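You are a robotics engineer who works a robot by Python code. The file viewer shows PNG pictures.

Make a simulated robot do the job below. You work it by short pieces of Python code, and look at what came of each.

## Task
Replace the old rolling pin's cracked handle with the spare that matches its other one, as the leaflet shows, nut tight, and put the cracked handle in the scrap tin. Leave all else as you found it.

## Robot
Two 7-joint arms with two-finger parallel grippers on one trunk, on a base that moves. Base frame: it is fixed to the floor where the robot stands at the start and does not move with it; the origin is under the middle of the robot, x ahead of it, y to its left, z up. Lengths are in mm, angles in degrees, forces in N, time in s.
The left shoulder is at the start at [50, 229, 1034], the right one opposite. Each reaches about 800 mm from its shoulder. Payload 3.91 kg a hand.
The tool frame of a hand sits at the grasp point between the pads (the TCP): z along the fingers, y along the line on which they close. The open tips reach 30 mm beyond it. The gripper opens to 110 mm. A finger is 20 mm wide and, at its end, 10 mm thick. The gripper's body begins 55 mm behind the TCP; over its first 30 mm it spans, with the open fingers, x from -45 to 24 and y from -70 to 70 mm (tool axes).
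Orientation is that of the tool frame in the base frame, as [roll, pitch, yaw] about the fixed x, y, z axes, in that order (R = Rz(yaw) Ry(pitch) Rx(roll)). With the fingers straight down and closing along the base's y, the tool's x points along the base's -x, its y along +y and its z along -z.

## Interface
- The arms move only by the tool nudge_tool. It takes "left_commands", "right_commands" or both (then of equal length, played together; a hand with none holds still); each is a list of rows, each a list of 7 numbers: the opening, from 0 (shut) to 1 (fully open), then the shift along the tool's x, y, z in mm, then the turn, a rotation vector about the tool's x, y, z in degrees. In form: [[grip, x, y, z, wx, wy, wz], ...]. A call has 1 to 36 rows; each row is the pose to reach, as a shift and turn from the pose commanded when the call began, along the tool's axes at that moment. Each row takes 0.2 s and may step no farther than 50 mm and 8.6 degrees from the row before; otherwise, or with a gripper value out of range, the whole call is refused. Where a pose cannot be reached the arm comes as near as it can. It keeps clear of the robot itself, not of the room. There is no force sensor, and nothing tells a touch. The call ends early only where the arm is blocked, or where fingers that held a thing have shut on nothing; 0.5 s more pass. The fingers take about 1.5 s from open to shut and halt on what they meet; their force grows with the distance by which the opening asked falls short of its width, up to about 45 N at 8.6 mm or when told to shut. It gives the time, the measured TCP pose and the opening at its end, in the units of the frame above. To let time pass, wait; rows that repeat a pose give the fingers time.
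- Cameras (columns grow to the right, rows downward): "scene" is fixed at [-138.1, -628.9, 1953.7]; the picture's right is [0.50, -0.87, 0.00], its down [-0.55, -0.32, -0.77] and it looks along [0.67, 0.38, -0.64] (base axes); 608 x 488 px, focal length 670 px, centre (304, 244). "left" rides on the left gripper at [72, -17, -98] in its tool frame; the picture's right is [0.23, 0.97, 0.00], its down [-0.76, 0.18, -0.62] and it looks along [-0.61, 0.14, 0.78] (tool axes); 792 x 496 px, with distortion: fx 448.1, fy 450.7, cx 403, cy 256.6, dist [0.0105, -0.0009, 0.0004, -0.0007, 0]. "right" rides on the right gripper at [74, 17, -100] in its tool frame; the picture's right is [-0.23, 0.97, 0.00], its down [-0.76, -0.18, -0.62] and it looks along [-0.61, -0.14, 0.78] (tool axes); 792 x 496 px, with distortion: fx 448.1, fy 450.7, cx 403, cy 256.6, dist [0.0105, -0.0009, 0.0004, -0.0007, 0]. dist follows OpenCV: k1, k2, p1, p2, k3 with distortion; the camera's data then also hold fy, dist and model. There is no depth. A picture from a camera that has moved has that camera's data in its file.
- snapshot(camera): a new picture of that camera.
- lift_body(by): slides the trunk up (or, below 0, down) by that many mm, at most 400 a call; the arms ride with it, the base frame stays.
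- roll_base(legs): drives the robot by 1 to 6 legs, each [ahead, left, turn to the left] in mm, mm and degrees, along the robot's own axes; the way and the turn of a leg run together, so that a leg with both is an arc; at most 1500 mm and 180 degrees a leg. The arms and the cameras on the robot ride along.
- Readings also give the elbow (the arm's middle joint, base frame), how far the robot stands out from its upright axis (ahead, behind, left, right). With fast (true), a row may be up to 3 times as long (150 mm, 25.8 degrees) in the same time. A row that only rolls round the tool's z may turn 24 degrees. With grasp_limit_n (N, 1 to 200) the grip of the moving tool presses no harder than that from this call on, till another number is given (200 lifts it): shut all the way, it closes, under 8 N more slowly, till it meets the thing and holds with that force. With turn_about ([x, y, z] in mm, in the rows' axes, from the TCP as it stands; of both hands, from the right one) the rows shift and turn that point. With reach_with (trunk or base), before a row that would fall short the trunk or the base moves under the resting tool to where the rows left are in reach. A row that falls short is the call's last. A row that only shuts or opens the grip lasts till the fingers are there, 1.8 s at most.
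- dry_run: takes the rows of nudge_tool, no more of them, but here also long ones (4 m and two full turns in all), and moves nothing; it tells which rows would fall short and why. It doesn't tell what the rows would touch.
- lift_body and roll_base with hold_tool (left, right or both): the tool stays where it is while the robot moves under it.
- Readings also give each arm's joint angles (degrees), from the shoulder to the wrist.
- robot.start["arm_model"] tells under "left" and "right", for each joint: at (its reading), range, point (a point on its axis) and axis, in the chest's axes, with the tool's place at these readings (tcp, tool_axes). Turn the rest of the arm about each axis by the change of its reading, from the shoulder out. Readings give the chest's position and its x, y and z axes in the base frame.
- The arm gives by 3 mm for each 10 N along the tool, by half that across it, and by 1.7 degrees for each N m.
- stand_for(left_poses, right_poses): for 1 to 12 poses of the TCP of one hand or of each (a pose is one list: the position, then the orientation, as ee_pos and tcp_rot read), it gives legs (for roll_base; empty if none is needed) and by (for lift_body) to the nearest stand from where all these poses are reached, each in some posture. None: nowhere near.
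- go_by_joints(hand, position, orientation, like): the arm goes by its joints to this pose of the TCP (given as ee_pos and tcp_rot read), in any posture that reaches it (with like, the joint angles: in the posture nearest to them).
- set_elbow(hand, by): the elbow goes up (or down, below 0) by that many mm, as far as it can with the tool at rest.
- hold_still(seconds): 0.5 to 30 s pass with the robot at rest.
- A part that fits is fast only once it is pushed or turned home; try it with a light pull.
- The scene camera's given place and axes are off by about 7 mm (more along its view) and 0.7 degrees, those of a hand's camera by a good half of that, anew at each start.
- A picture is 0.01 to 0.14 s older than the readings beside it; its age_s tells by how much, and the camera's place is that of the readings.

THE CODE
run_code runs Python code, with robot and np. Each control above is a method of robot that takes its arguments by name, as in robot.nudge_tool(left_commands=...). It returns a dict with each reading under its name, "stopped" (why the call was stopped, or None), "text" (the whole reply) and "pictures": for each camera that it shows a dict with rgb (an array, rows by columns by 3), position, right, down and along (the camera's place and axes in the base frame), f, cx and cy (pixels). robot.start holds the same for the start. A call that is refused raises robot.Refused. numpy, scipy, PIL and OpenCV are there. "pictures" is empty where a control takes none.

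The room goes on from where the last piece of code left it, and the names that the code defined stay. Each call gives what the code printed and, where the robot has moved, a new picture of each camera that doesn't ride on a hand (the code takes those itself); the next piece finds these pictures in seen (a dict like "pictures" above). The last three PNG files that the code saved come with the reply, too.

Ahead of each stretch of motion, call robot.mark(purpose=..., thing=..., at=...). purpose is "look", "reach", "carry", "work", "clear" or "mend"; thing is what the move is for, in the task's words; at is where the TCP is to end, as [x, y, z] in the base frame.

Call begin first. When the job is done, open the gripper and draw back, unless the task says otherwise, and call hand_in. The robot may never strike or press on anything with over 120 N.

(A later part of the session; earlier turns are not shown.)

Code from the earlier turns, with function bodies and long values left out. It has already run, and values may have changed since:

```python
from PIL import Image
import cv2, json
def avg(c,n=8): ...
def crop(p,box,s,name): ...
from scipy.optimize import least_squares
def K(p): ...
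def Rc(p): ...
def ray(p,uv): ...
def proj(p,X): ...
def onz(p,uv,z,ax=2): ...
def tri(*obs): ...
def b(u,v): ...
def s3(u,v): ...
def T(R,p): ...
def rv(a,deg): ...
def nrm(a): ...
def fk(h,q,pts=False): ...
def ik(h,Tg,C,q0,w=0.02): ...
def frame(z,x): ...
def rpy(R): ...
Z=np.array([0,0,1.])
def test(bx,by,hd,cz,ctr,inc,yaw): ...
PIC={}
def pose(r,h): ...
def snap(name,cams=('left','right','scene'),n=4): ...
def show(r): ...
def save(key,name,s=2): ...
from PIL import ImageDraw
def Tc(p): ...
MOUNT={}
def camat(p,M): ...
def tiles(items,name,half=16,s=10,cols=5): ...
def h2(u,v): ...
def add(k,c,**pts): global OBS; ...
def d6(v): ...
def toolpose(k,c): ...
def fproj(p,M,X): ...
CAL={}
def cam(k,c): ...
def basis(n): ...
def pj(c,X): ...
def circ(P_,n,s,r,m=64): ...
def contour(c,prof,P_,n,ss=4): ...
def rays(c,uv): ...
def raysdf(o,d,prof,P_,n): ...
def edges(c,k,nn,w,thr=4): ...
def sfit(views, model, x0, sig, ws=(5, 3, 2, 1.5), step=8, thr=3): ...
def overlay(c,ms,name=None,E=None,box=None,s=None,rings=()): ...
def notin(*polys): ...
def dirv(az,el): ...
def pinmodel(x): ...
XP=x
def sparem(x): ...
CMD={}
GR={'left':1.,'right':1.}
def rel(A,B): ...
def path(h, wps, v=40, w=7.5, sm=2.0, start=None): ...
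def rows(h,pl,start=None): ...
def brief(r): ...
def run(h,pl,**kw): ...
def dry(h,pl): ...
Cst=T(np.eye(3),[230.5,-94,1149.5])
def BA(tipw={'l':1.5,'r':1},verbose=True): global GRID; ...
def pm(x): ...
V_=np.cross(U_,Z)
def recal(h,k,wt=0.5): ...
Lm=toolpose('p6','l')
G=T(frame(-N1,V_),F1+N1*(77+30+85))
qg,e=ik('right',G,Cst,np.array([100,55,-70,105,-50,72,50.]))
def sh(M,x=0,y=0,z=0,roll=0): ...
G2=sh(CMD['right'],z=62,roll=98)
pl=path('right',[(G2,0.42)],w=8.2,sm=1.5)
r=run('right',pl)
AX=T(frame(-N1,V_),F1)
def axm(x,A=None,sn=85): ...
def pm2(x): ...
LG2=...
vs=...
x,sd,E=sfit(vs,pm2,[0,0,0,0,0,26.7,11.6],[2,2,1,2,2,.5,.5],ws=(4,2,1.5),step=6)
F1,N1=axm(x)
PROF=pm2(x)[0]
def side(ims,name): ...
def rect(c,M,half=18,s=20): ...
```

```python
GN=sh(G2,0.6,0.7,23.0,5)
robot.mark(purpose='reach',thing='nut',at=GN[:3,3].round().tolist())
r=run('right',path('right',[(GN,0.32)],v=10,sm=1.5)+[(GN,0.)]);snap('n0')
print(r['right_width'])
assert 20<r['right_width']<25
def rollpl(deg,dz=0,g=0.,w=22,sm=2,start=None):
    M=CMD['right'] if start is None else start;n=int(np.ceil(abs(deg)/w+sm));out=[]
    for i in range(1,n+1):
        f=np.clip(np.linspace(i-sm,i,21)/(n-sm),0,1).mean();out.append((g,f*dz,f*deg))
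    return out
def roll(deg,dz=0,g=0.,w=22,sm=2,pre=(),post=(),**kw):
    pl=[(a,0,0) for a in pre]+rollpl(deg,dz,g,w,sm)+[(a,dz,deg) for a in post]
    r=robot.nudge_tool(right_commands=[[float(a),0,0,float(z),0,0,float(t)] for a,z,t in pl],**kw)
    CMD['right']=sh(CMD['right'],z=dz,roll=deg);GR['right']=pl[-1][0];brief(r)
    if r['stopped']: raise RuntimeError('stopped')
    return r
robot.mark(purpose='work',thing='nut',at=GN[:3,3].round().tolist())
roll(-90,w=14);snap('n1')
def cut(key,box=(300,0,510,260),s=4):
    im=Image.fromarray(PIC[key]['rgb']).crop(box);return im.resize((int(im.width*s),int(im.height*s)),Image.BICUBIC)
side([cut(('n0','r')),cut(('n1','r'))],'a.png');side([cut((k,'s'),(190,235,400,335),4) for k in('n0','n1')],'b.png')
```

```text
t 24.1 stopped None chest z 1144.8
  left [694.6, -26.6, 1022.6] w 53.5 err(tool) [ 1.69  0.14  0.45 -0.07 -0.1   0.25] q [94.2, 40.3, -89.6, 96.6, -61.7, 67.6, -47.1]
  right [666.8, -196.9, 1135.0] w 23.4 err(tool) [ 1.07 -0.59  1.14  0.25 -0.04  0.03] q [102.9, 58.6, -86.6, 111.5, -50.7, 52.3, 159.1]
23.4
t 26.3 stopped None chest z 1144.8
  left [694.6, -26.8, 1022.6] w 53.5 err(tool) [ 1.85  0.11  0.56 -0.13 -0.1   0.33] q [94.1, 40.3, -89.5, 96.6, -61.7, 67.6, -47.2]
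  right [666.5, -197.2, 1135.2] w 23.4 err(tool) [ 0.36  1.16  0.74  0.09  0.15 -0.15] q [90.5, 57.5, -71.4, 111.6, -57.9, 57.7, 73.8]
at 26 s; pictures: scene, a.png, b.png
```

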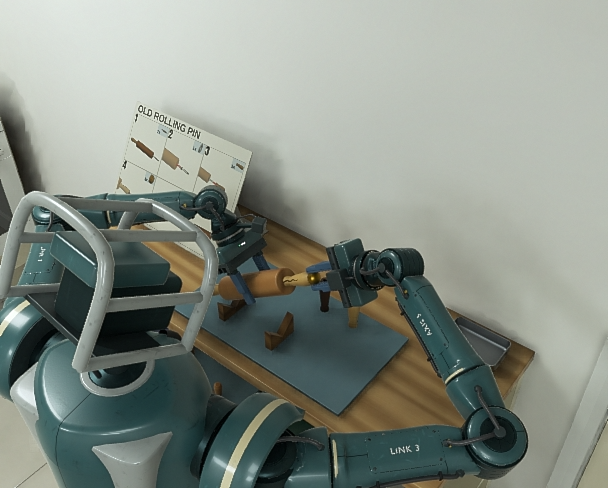

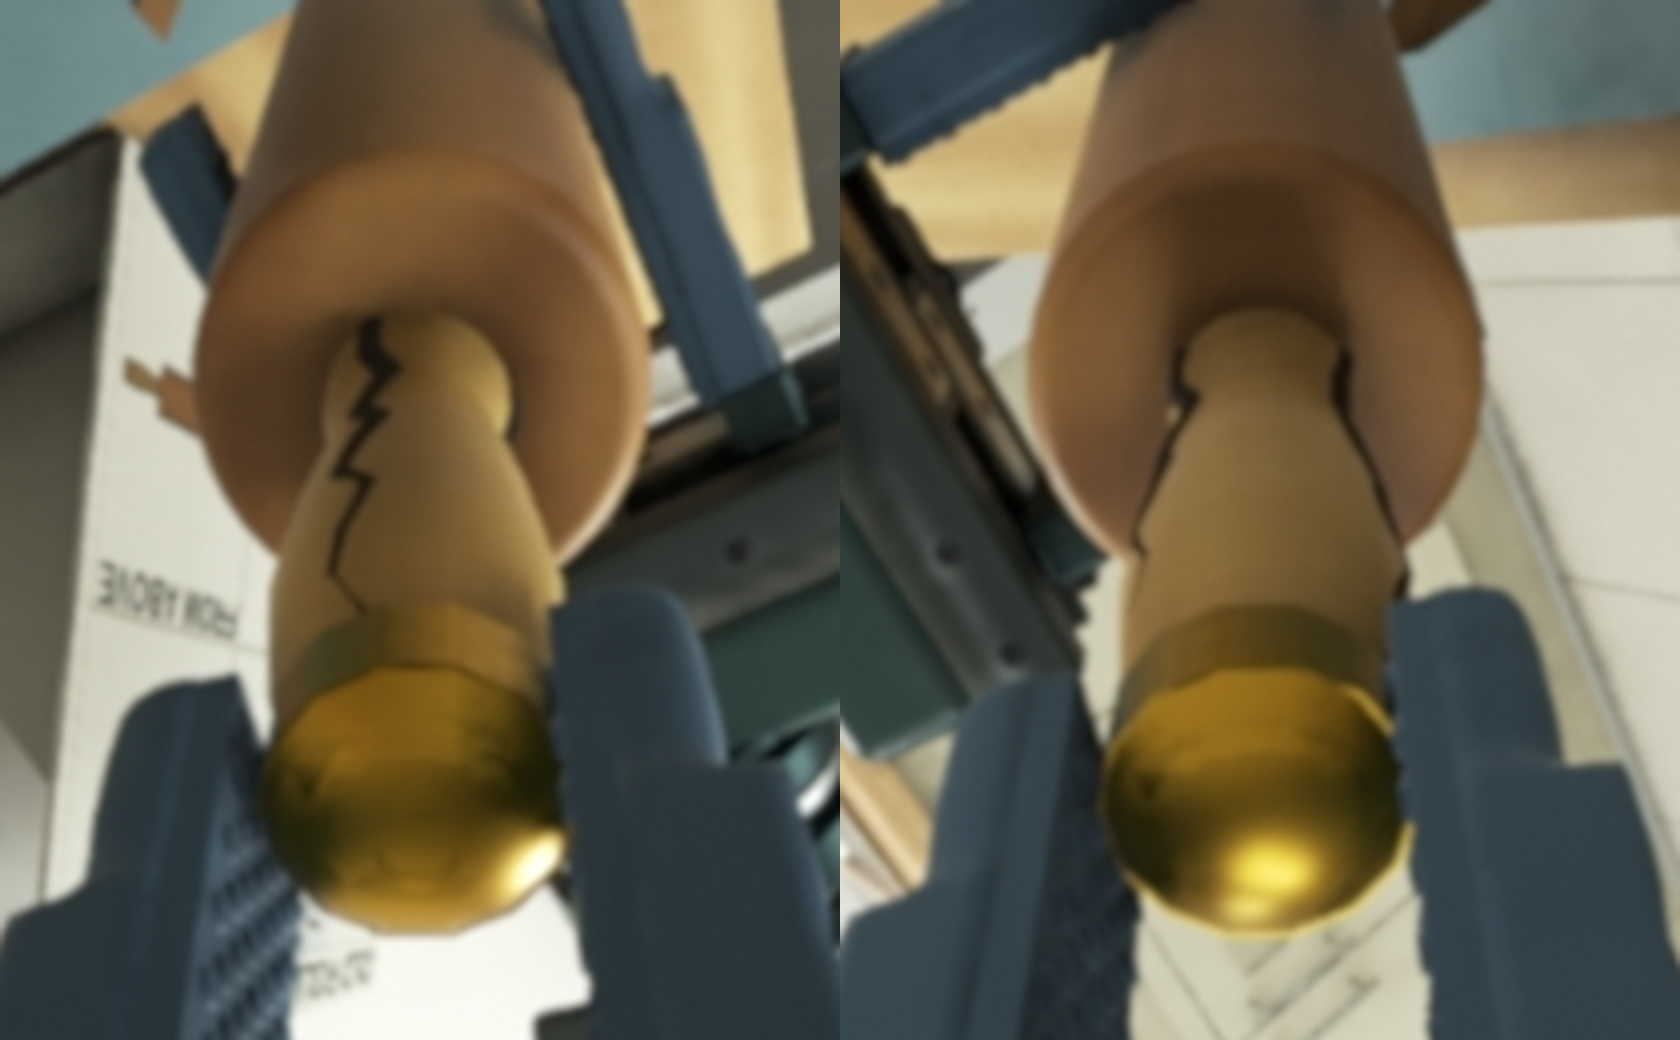

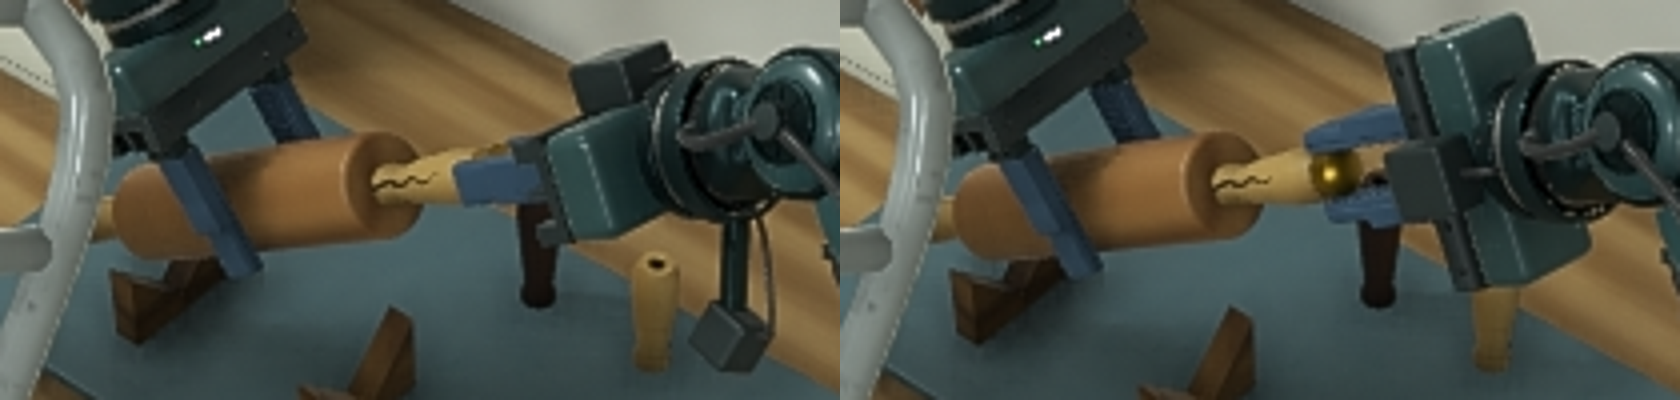

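```python
FL=360/14
try: r=roll(-(12*FL-90),dz=-4)
except robot.Refused as e:
    print('refused',e)
else:
    snap('n2');print(r["right joints allow a turn about the tool's z of"])
    side([cut(('n1','r')),cut(('n2','r'))],'a.png');side([cut((k,'s'),(240,245,360,315),7) for k in('n1','n2')],'b.png')
```

```text
t 29.1 stopped None chest z 1144.5
  left [693.4, -26.8, 1023.1] w 53.5 err(tool) [ 2.29  1.3   0.26 -0.01  0.    0.16] q [94.2, 40.3, -89.5, 96.6, -61.6, 67.5, -47.1]
  right [665.7, -198.0, 1137.7] w 23.4 err(tool) [ 0.39  0.53  2.56 -0.   -0.06 -0.05] q [70.9, 50.4, -45.5, 111.4, -69.6, 70.7, -138.1]
[360.0, -30.0]
at 29 s; pictures: scene, a.png, b.png
```

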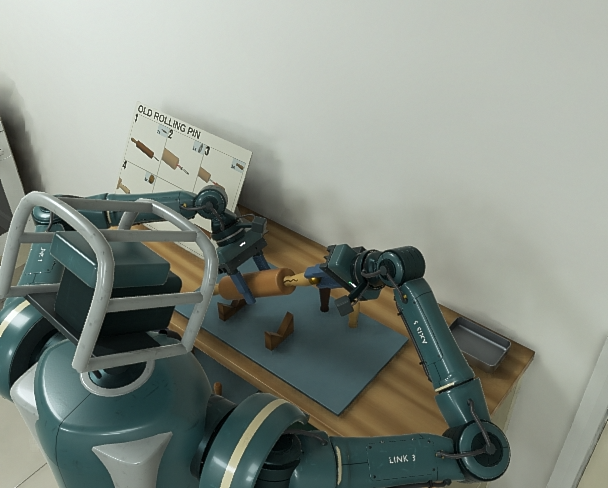

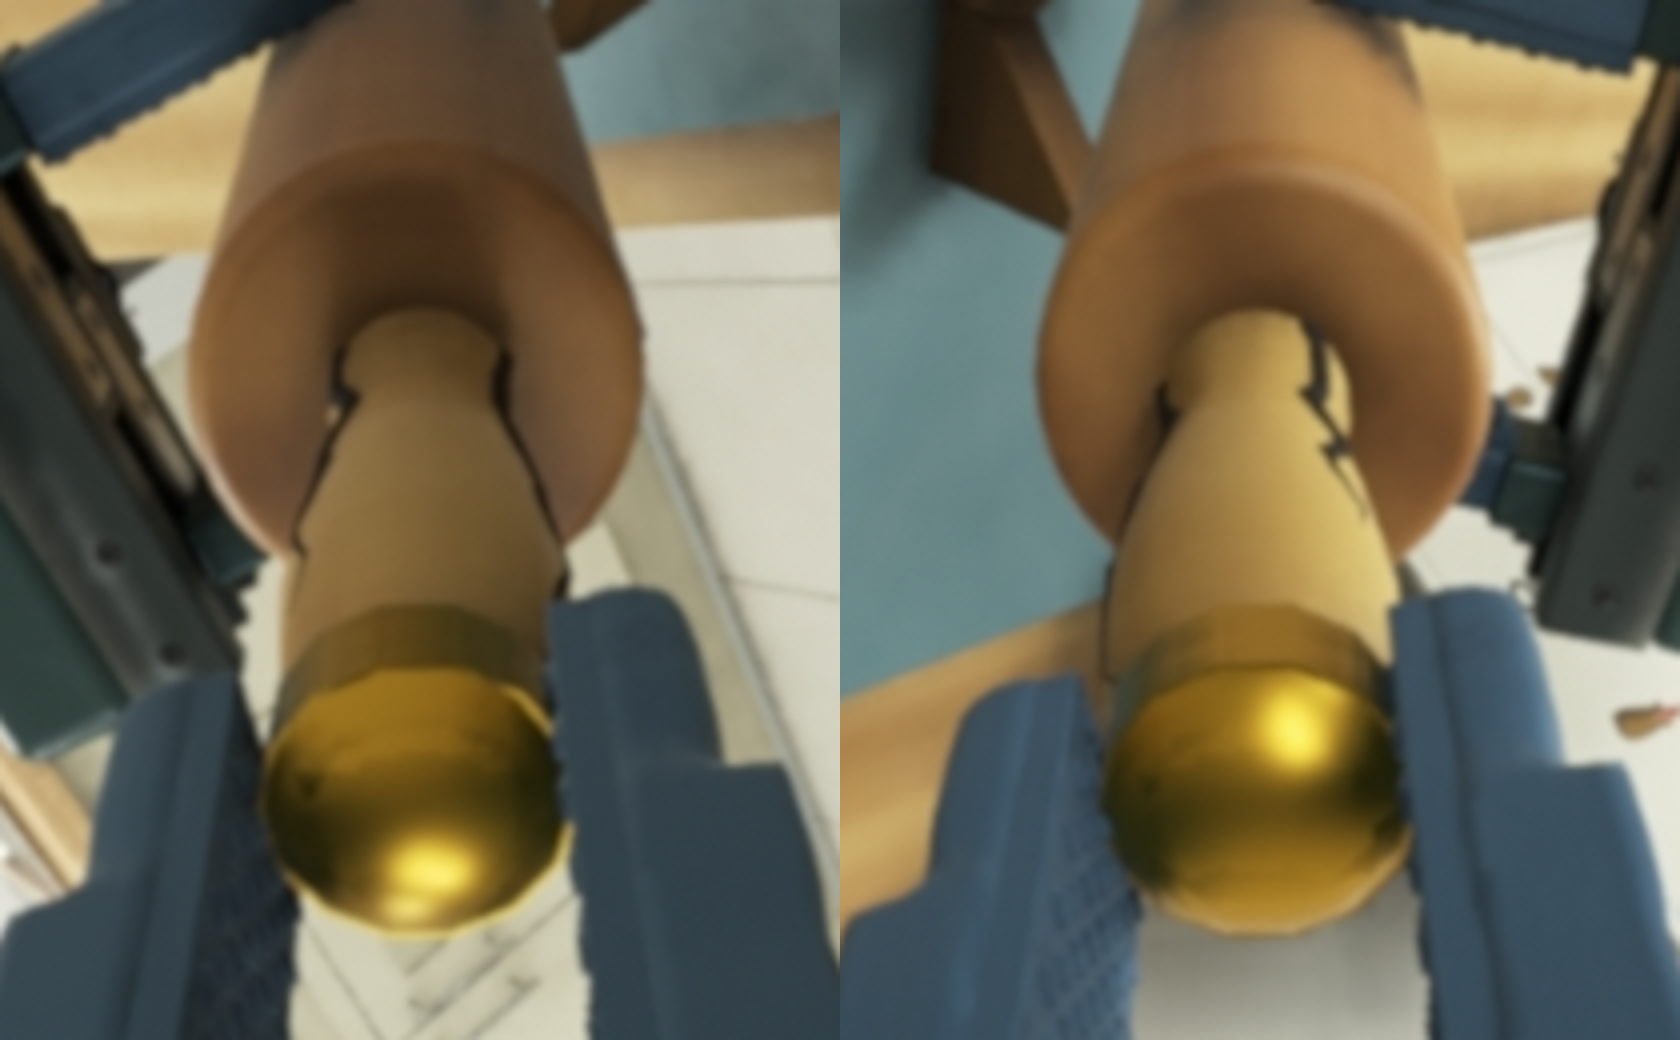

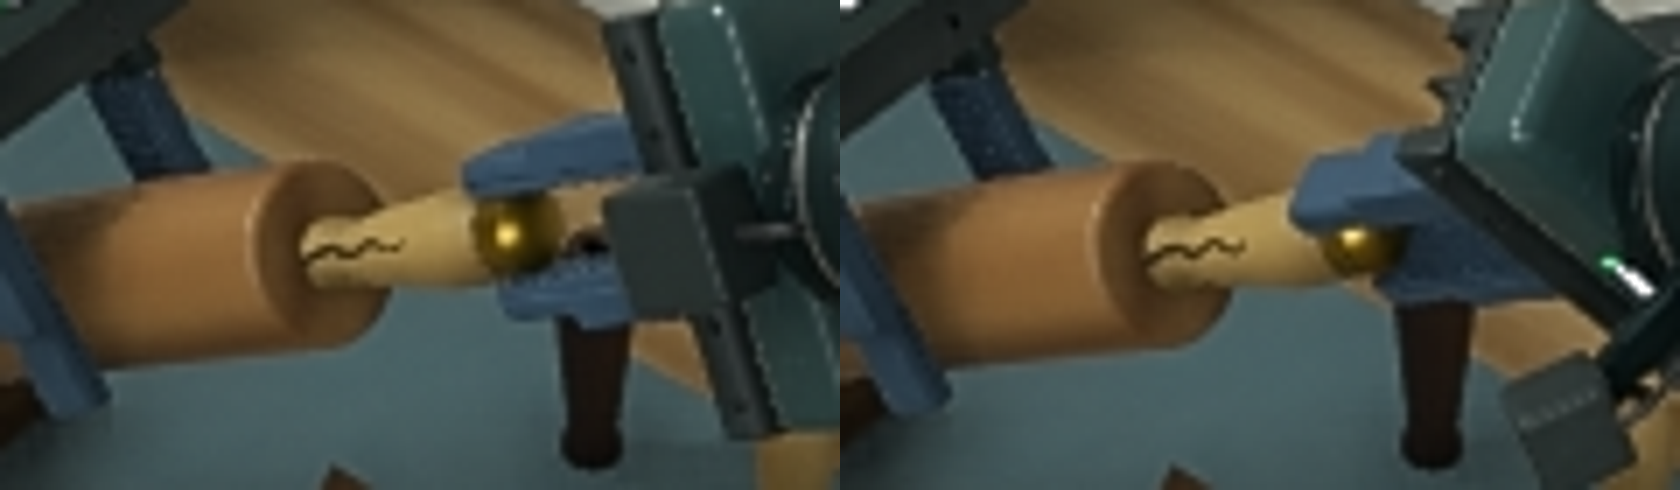

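```python
def tcam(k,c='r'):
    p=PIC[k,c];q=camat(p,CAL[c]);q['cx']=p['cx']-.5;q['cy']=p['cy']-.5;return q
def errs(k,h='right'):
    L=PIC[k,h[0]]['last'];C=L['cmd'][h];ch=T(np.array(L['chest axes']).T,L['chest position']);A=Tc(PIC[k,h[0]])@np.linalg.inv(MOUNT[h[0]])
    return np.array([AX[:3,:3].T@(M[:3,3]-C[:3,3]) for M in(pose(L,h),A,ch@fk(h,L[h+'_joint angles']))]).ravel()
for k in('p7','p8','n0','n1','n2'): print(k,errs(k),errs(k,'left'))
ROL=[(-210,23.5),(-207,26.5),(-3,26.5),(-1,25.7),(0,23.5)]
def ringfit(c,P_,n,r,ws=(3,2,1.5),keep=None,fixr=True,z0=None):
    # circle in a plane normal to n; fits its centre (3d)
    P_=np.array(P_,float)
    for w in ws:
        k=pj(c,circ(P_,n,0,r,120));t=np.roll(k,-1,0)-np.roll(k,1,0);t/=np.linalg.norm(t,axis=1)[:,None];e,ok=edges(c,k,np.c_[-t[:,1],t[:,0]],w,1.5)
        if keep: ok&=keep(k)
        o,d=rays(c,e[ok])
        def f(x):
            Q=o+d*(((x-o)@n)/(d@n))[:,None];return np.r_[(np.linalg.norm(Q-x,axis=1)-r)/.15,0 if z0 is None else (x@n-z0)*100]
        P_=least_squares(f,P_,loss='cauchy').x
    return P_,e[ok]
ims=[]
for k in('n0','n1','n2'):
    c=tcam(k);Pn,e1=ringfit(c,[0.5,0,19],Z,11.8);Pr,e2=ringfit(c,[0.5,0,110],Z,26.5,keep=lambda k:k[:,1]<130)
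    print(k,Pn,Pr,ringfit(c,[0.5,0,110],Z,26.5,keep=lambda k:k[:,1]<130,z0=110)[0]);ims.append(overlay(c,[],None,np.r_[e1,e2],box=(330,20,480,250),s=4))
side(ims,'a.png')
```

```text
p7 [ 0.84 -0.8   0.73 -1.24  0.47  0.56  0.14  0.38 -0.48] [ 0.12  0.23 -1.55 -0.84 -0.76 -0.99 -1.3   0.24 -2.22]
p8 [ 1.4   1.1  -0.5   0.1   0.48 -0.43 -0.36 -0.   -1.45] [ 0.02  0.4  -1.45 -0.97 -0.59 -0.9  -1.29 -0.08 -1.21]
n0 [ 0.34  1.18  1.14  0.3  -0.76  0.05 -0.82 -0.2  -0.54] [-0.14  0.45 -1.69 -1.23 -0.01 -0.62 -1.26  0.41 -1.56]
n1 [ 0.09  1.21  0.74 -1.51 -0.04  0.76 -0.75  0.5  -0.95] [-0.11  0.56 -1.85 -1.26  0.15 -0.66 -1.29  0.57 -1.81]
n2 [-0.58 -0.31  2.56  0.25  1.57  2.9  -0.88  0.46  1.39] [-1.3   0.26 -2.29 -0.97  0.74 -1.48 -1.06  0.16 -2.4 ]
n0 [ 0.35 -0.16 19.96] [ -0.7    0.51 110.63] [ -0.59   0.55 110.  ]
n1 [-0.03 -0.7  21.06] [ -0.13  -0.13 111.6 ] [  0.2   -0.15 110.  ]
n2 [ 0.16 -0.29 20.39] [ -0.37   0.94 111.31] [ -0.08   1.   110.  ]
at 29 s; pictures: a.png
```

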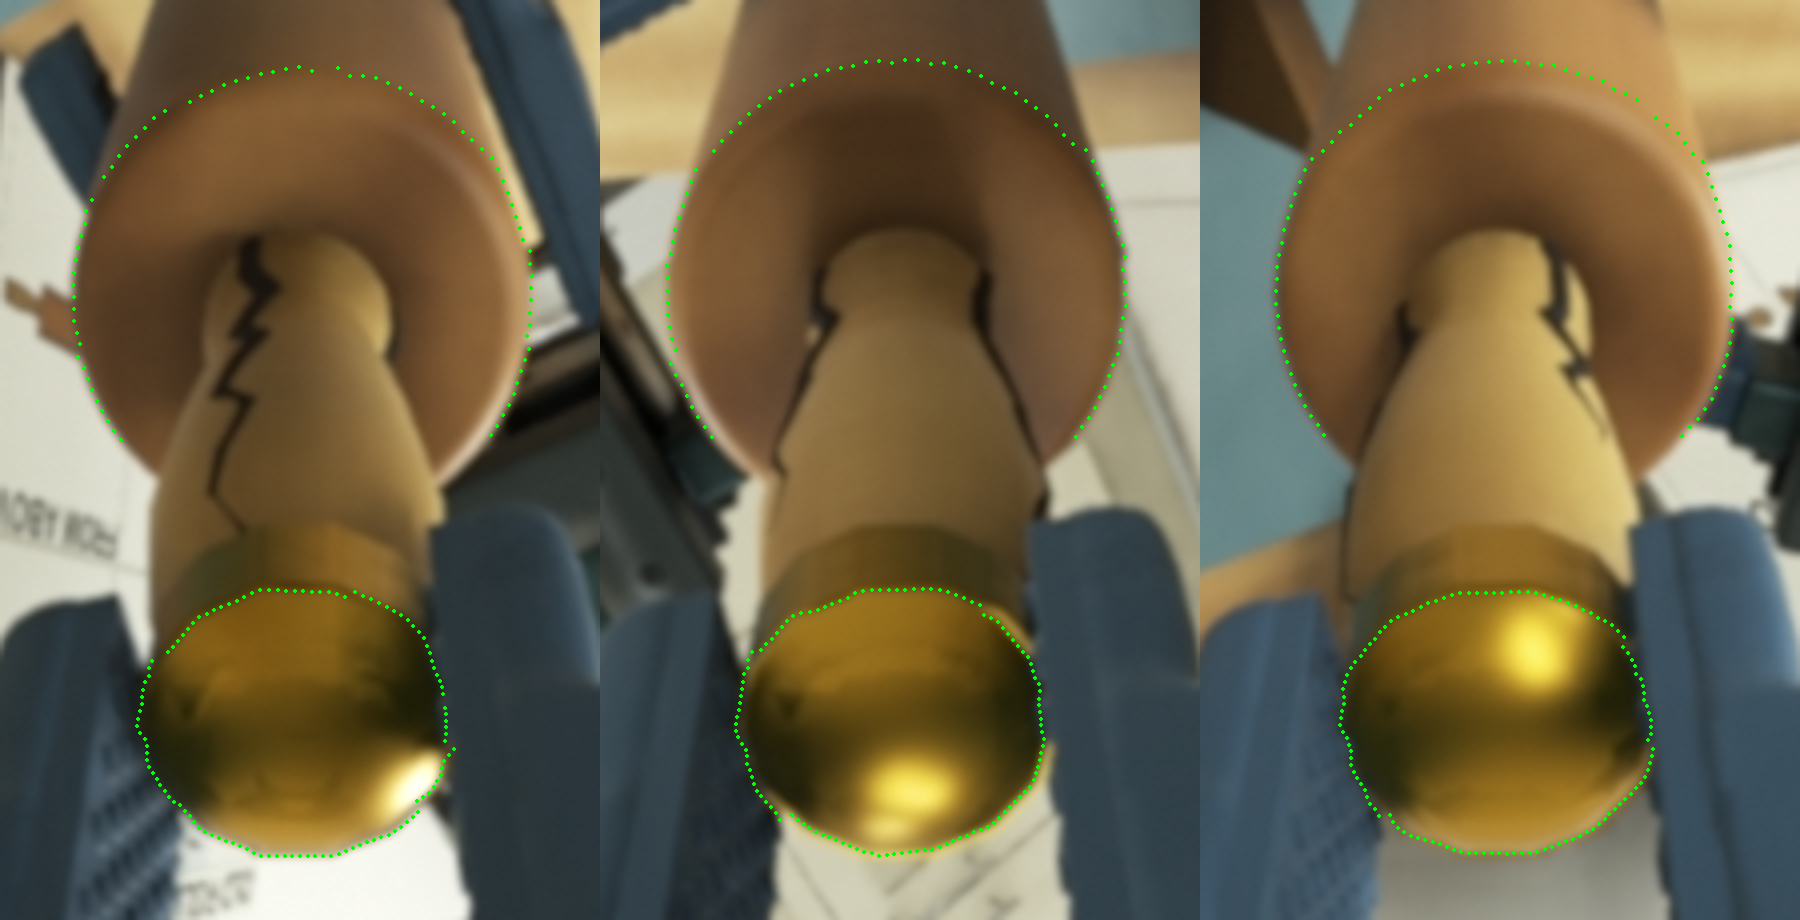

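```python
def seq(pl,**kw):
    r=robot.nudge_tool(right_commands=[[float(a),0,0,float(z),0,0,float(t)] for a,z,t in pl],**kw)
    CMD['right']=sh(CMD['right'],z=pl[-1][1],roll=pl[-1][2]);GR['right']=pl[-1][0];brief(r)
    if r['stopped']: raise RuntimeError('stopped')
    return r
def stroke(back,dzb,turn,dz,op=0.3,**kw):
    pl=[(op,0,0)]+rollpl(back,dzb,op,w=23)+[(0,dzb,back)]+[(0,dzb+z,back+t) for _,z,t in rollpl(turn,dz,w=22.1)]
    return seq(pl,**kw)
ST=12*FL
r=stroke(ST,2.8,-ST,-4);snap('n3');print(errs('n3'),errs('n3','left'))
side([cut(('n2','r')),cut(('n3','r'))],'a.png');side([cut((k,'s'),(240,245,360,315),7) for k in('n2','n3')],'b.png')
```

```text
t 37.5 stopped None chest z 1142.2
  left [693.2, -26.7, 1022.8] w 53.5 err(tool) [2.06 1.51 0.47 0.03 0.1  0.25] q [94.3, 40.3, -89.4, 96.6, -61.5, 67.7, -47.2]
  right [665.4, -199.8, 1139.3] w 23.3 err(tool) [ 0.28  0.78  1.35 -0.1  -0.12 -0.13] q [70.7, 50.3, -44.6, 111.3, -69.6, 71.3, -138.0]
[-0.59 -0.58  1.35 -0.56 -0.34  0.93  0.76  1.01  0.46] [-1.51  0.47 -2.07 -1.07  0.85 -1.28  0.06  1.12 -1.99]
at 37 s; pictures: scene, a.png, b.png
```

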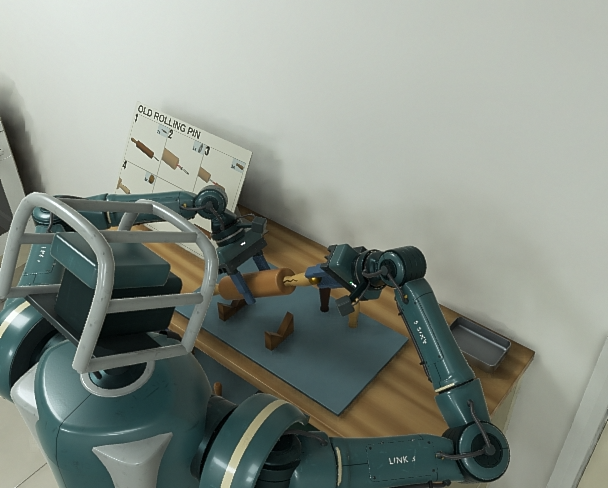

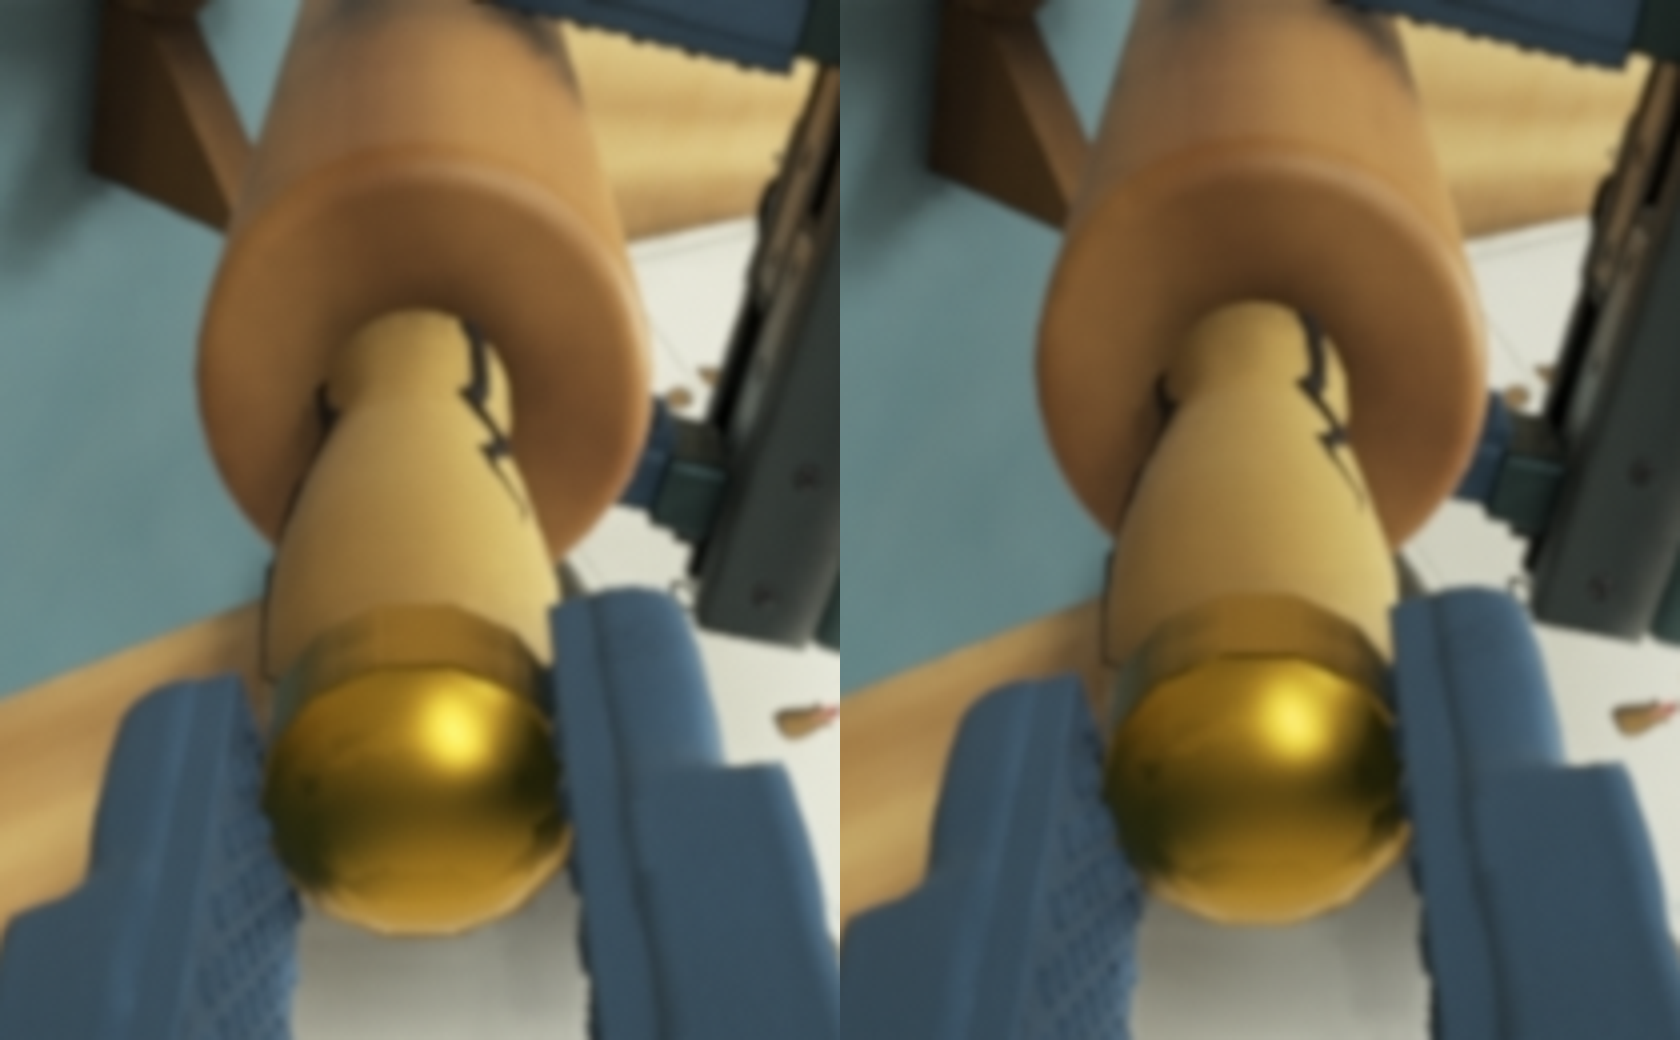

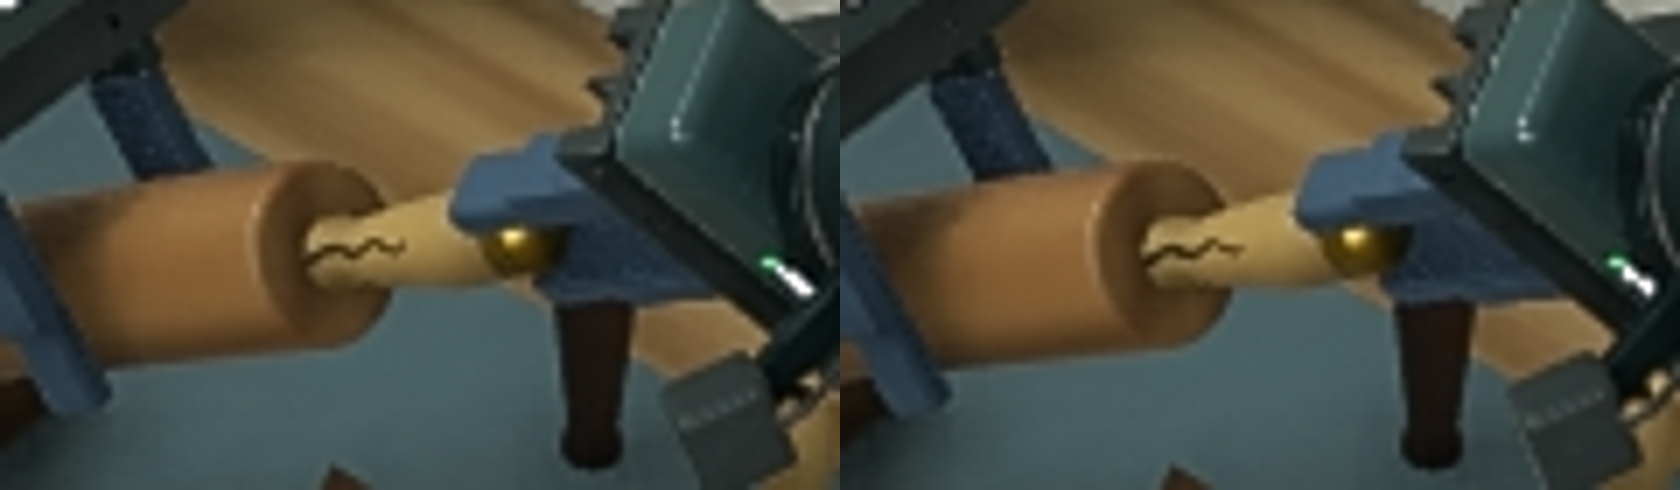

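```python
r=roll(-FL,dz=-3,w=12,sm=1);snap('n4');print(errs('n4'),errs('n4','left'))
side([cut(('n3','r')),cut(('n4','r'))],'a.png');side([cut((k,'s'),(240,245,360,315),7) for k in('n3','n4')],'b.png')
```

```text
t 38.7 stopped None chest z 1145.3
  left [694.3, -27.0, 1024.0] w 53.5 err(tool) [ 2.85  0.38 -0.44  0.03  0.1   0.25] q [94.3, 40.2, -89.4, 96.7, -61.6, 67.5, -47.1]
  right [664.5, -201.7, 1140.1] w 23.2 err(tool) [ 0.68  0.97  2.23  0.06  0.28 -0.09] q [69.4, 49.4, -42.7, 111.2, -70.4, 72.9, -163.5]
[-1.18 -0.08  2.23  0.07  0.02  2.87  0.1  -0.89  1.89] [-0.38 -0.44 -2.86 -0.82  0.06 -2.92 -0.15 -1.05 -4.4 ]
at 39 s; pictures: scene, a.png, b.png
```

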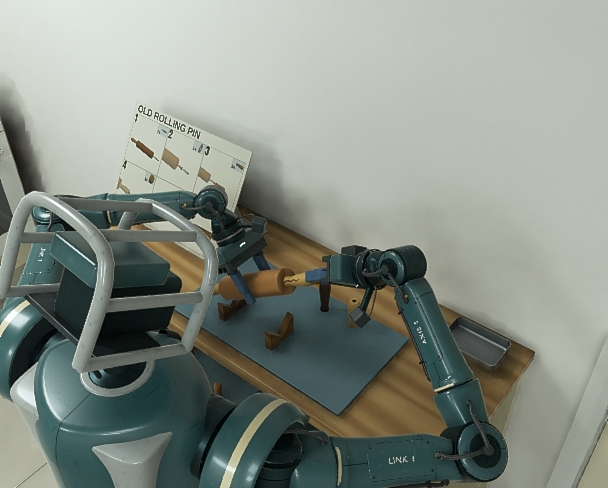

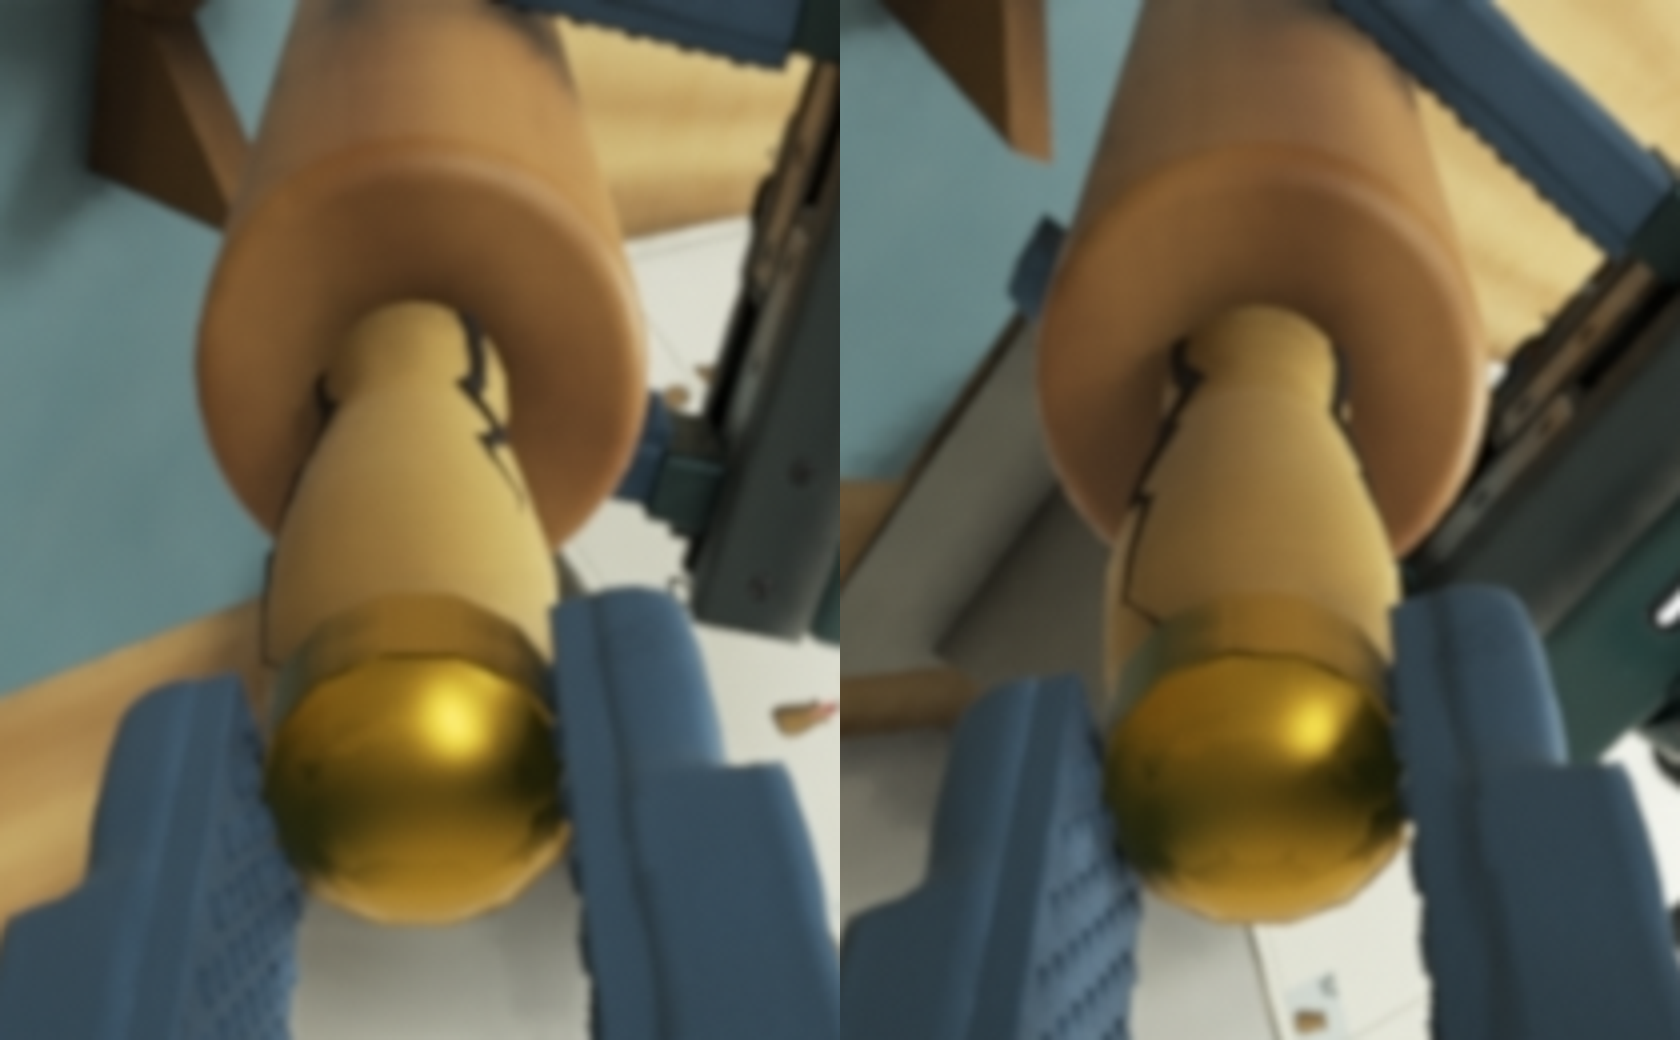

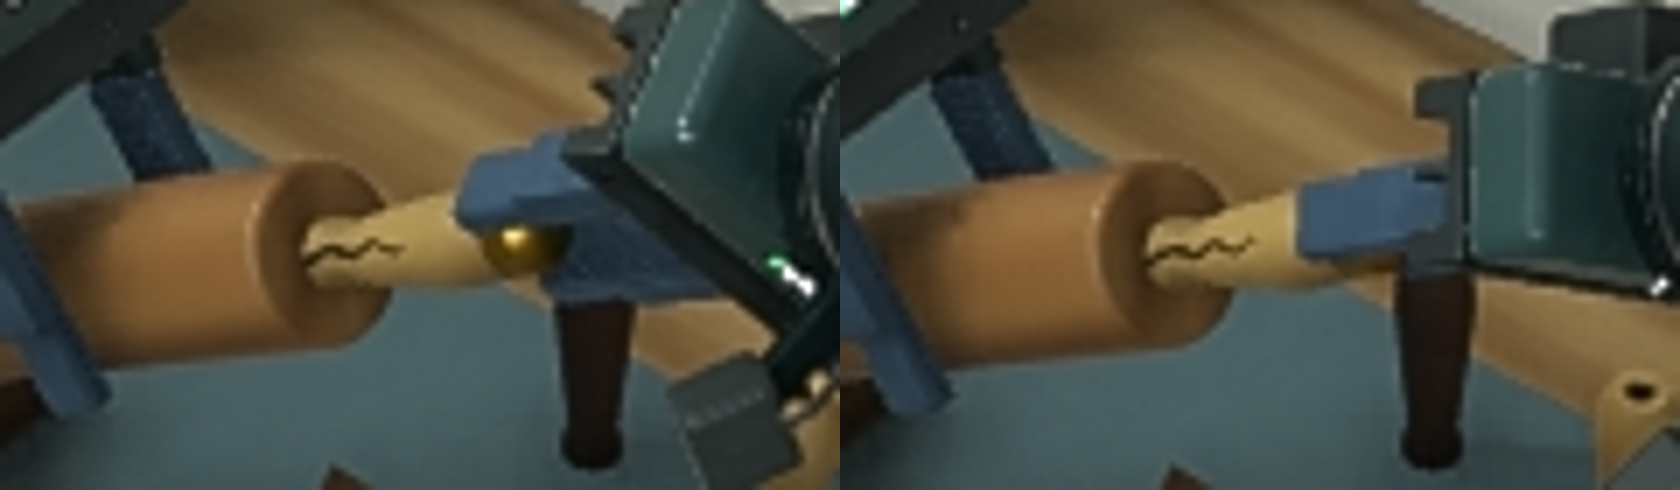

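```python
r=seq([(0,3,0),(0.3,3,0)]+[(g,3+z,t) for g,z,t in rollpl(13*FL,3.2,0.3,w=23)]+[(0,6.2,13*FL)]);snap('n5');print(errs('n5'),errs('n5','left'))
r=roll(-13*FL,dz=-5.5,w=22.5);snap('n6');print(errs('n6'),errs('n6','left'))
side([cut(('n5','r')),cut(('n6','r'))],'a.png');side([cut((k,'s'),(240,245,360,315),7) for k in('n5','n6')],'b.png')
```

```text
t 43.5 stopped None chest z 1144.8
  left [693.8, -25.2, 1022.3] w 53.5 err(tool) [ 0.49  1.15 -0.02 -0.17  0.    0.25] q [94.2, 40.4, -89.5, 96.6, -61.6, 67.7, -47.3]
  right [665.5, -199.6, 1138.9] w 23.6 err(tool) [-0.24  0.59 -1.45  0.15  0.15  0.09] q [101.5, 58.8, -84.4, 111.4, -51.4, 53.6, 159.7]
[-0.52 -0.37 -1.45 -0.56 -0.28 -0.04  0.17 -0.73 -1.54] [-1.15 -0.02 -0.49  0.23 -0.27 -0.78 -0.12 -0.66 -1.25]
t 47.3 stopped None chest z 1145.3
  left [694.2, -27.2, 1023.0] w 53.5 err(tool) [ 2.46  0.45  0.5   0.17 -0.1   0.33] q [94.3, 40.3, -89.5, 96.9, -61.9, 67.4, -46.8]
  right [665.1, -200.9, 1140.7] w 23.5 err(tool) [-0.39  1.23  1.92 -0.14 -0.01 -0.36] q [68.8, 49.3, -41.9, 111.3, -70.6, 73.0, -163.7]
[-0.71 -1.07  1.92  0.27 -2.03  1.48  0.27 -1.01  0.18] [-0.44  0.5  -2.46 -1.65  0.82 -2.94 -0.35 -0.51 -3.43]
at 47 s; pictures: scene, a.png, b.png
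```

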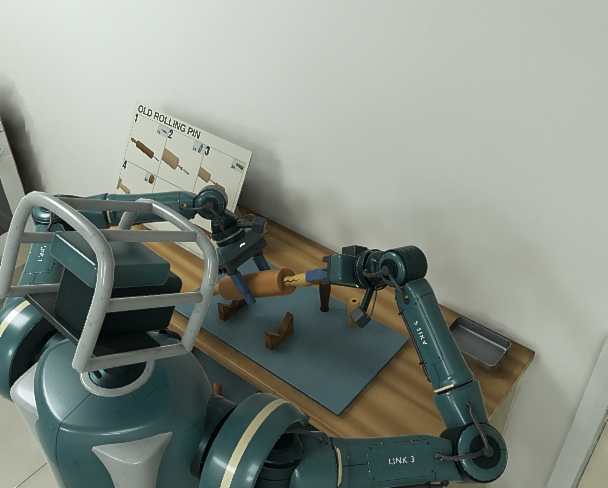

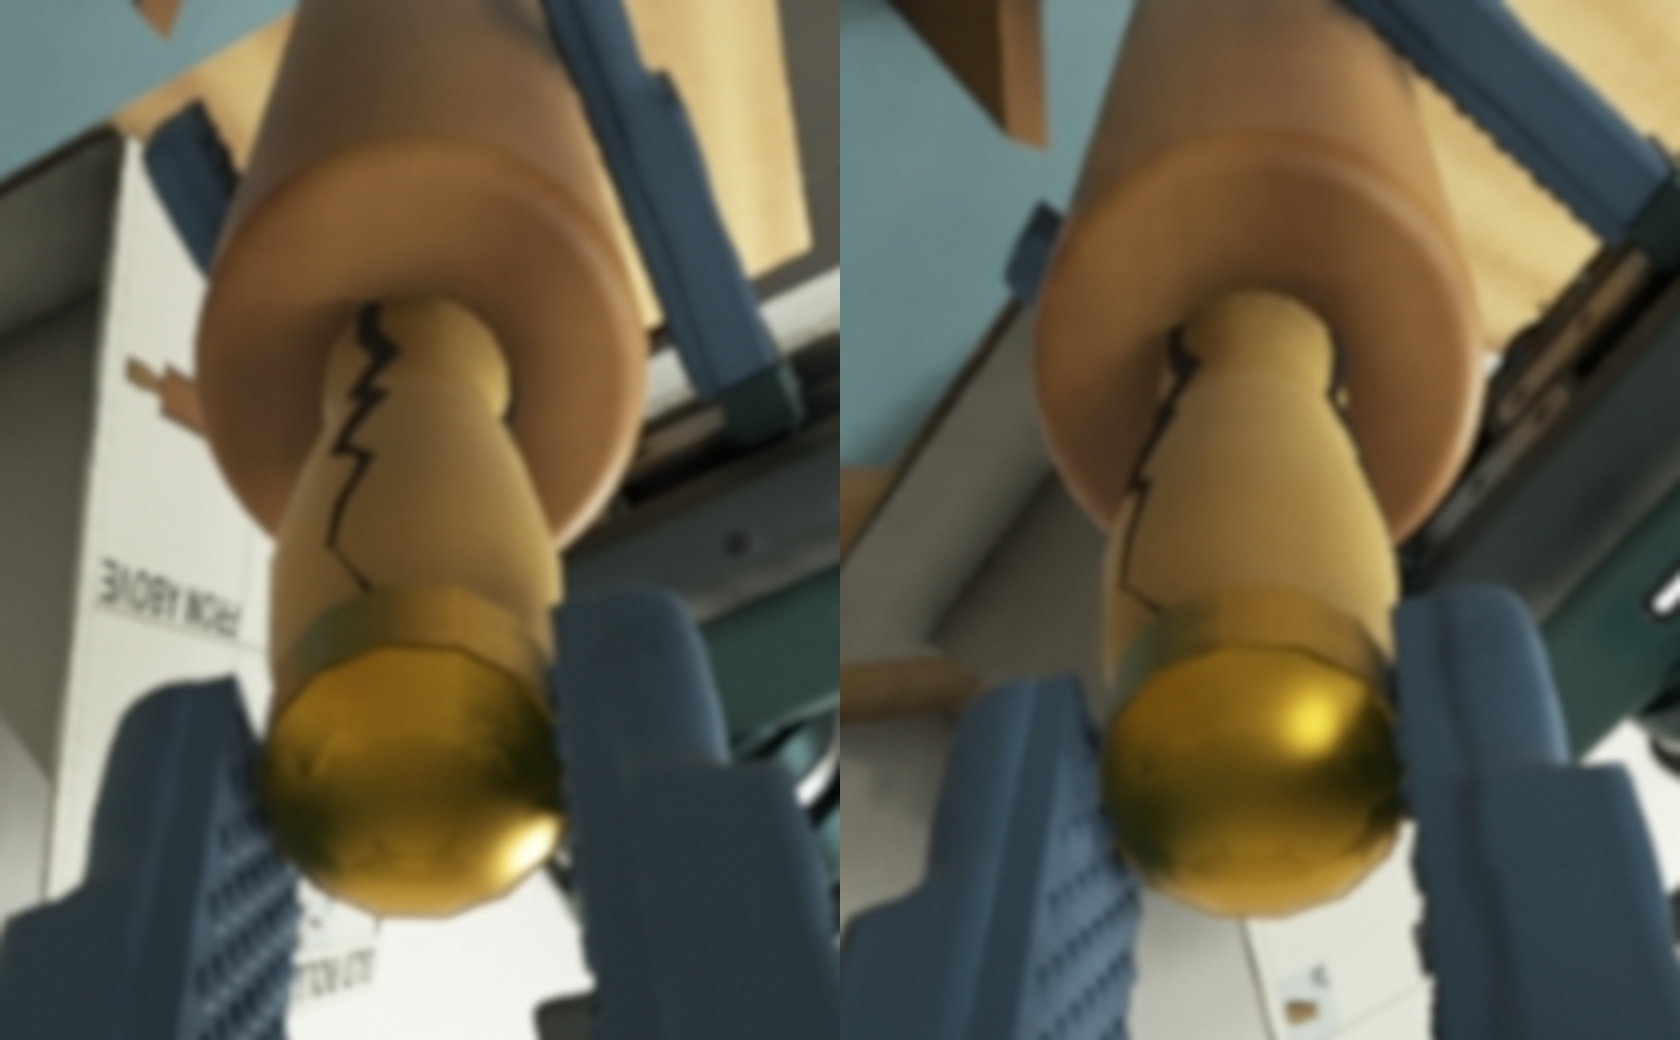

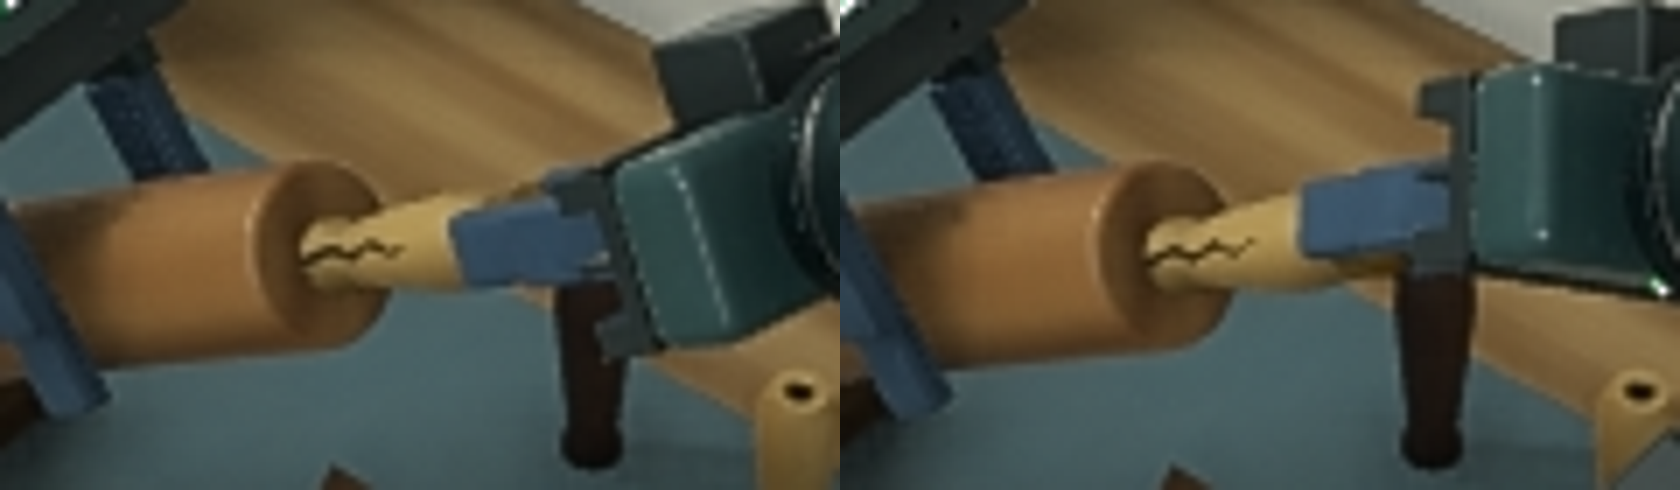

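```python
r=seq([(0,-2,0),(0,-4,0)]);snap('n7');print(errs('n7'),errs('n7','left'))
side([cut(('n6','r')),cut(('n7','r'))],'a.png');side([cut((k,'s'),(240,245,360,315),7) for k in('n6','n7')],'b.png')
```

```text
t 48.0 stopped None chest z 1145.3
  left [693.3, -28.2, 1024.3] w 53.5 err(tool) [ 4.13  1.18  0.08  0.11 -0.1   0.41] q [94.5, 40.1, -89.5, 96.9, -61.8, 67.4, -46.6]
  right [665.0, -204.7, 1141.0] w 23.5 err(tool) [ 0.79 -0.36  2.66 -0.01 -0.11 -0.55] q [68.9, 49.4, -41.8, 111.2, -70.4, 73.3, -163.9]
[-0.22  0.84  2.66 -1.11 -0.78  2.49  0.26 -0.87  2.77] [-1.18  0.08 -4.13 -0.98  0.21 -5.5  -0.51 -0.9  -5.53]
at 48 s; pictures: scene, a.png, b.png
```

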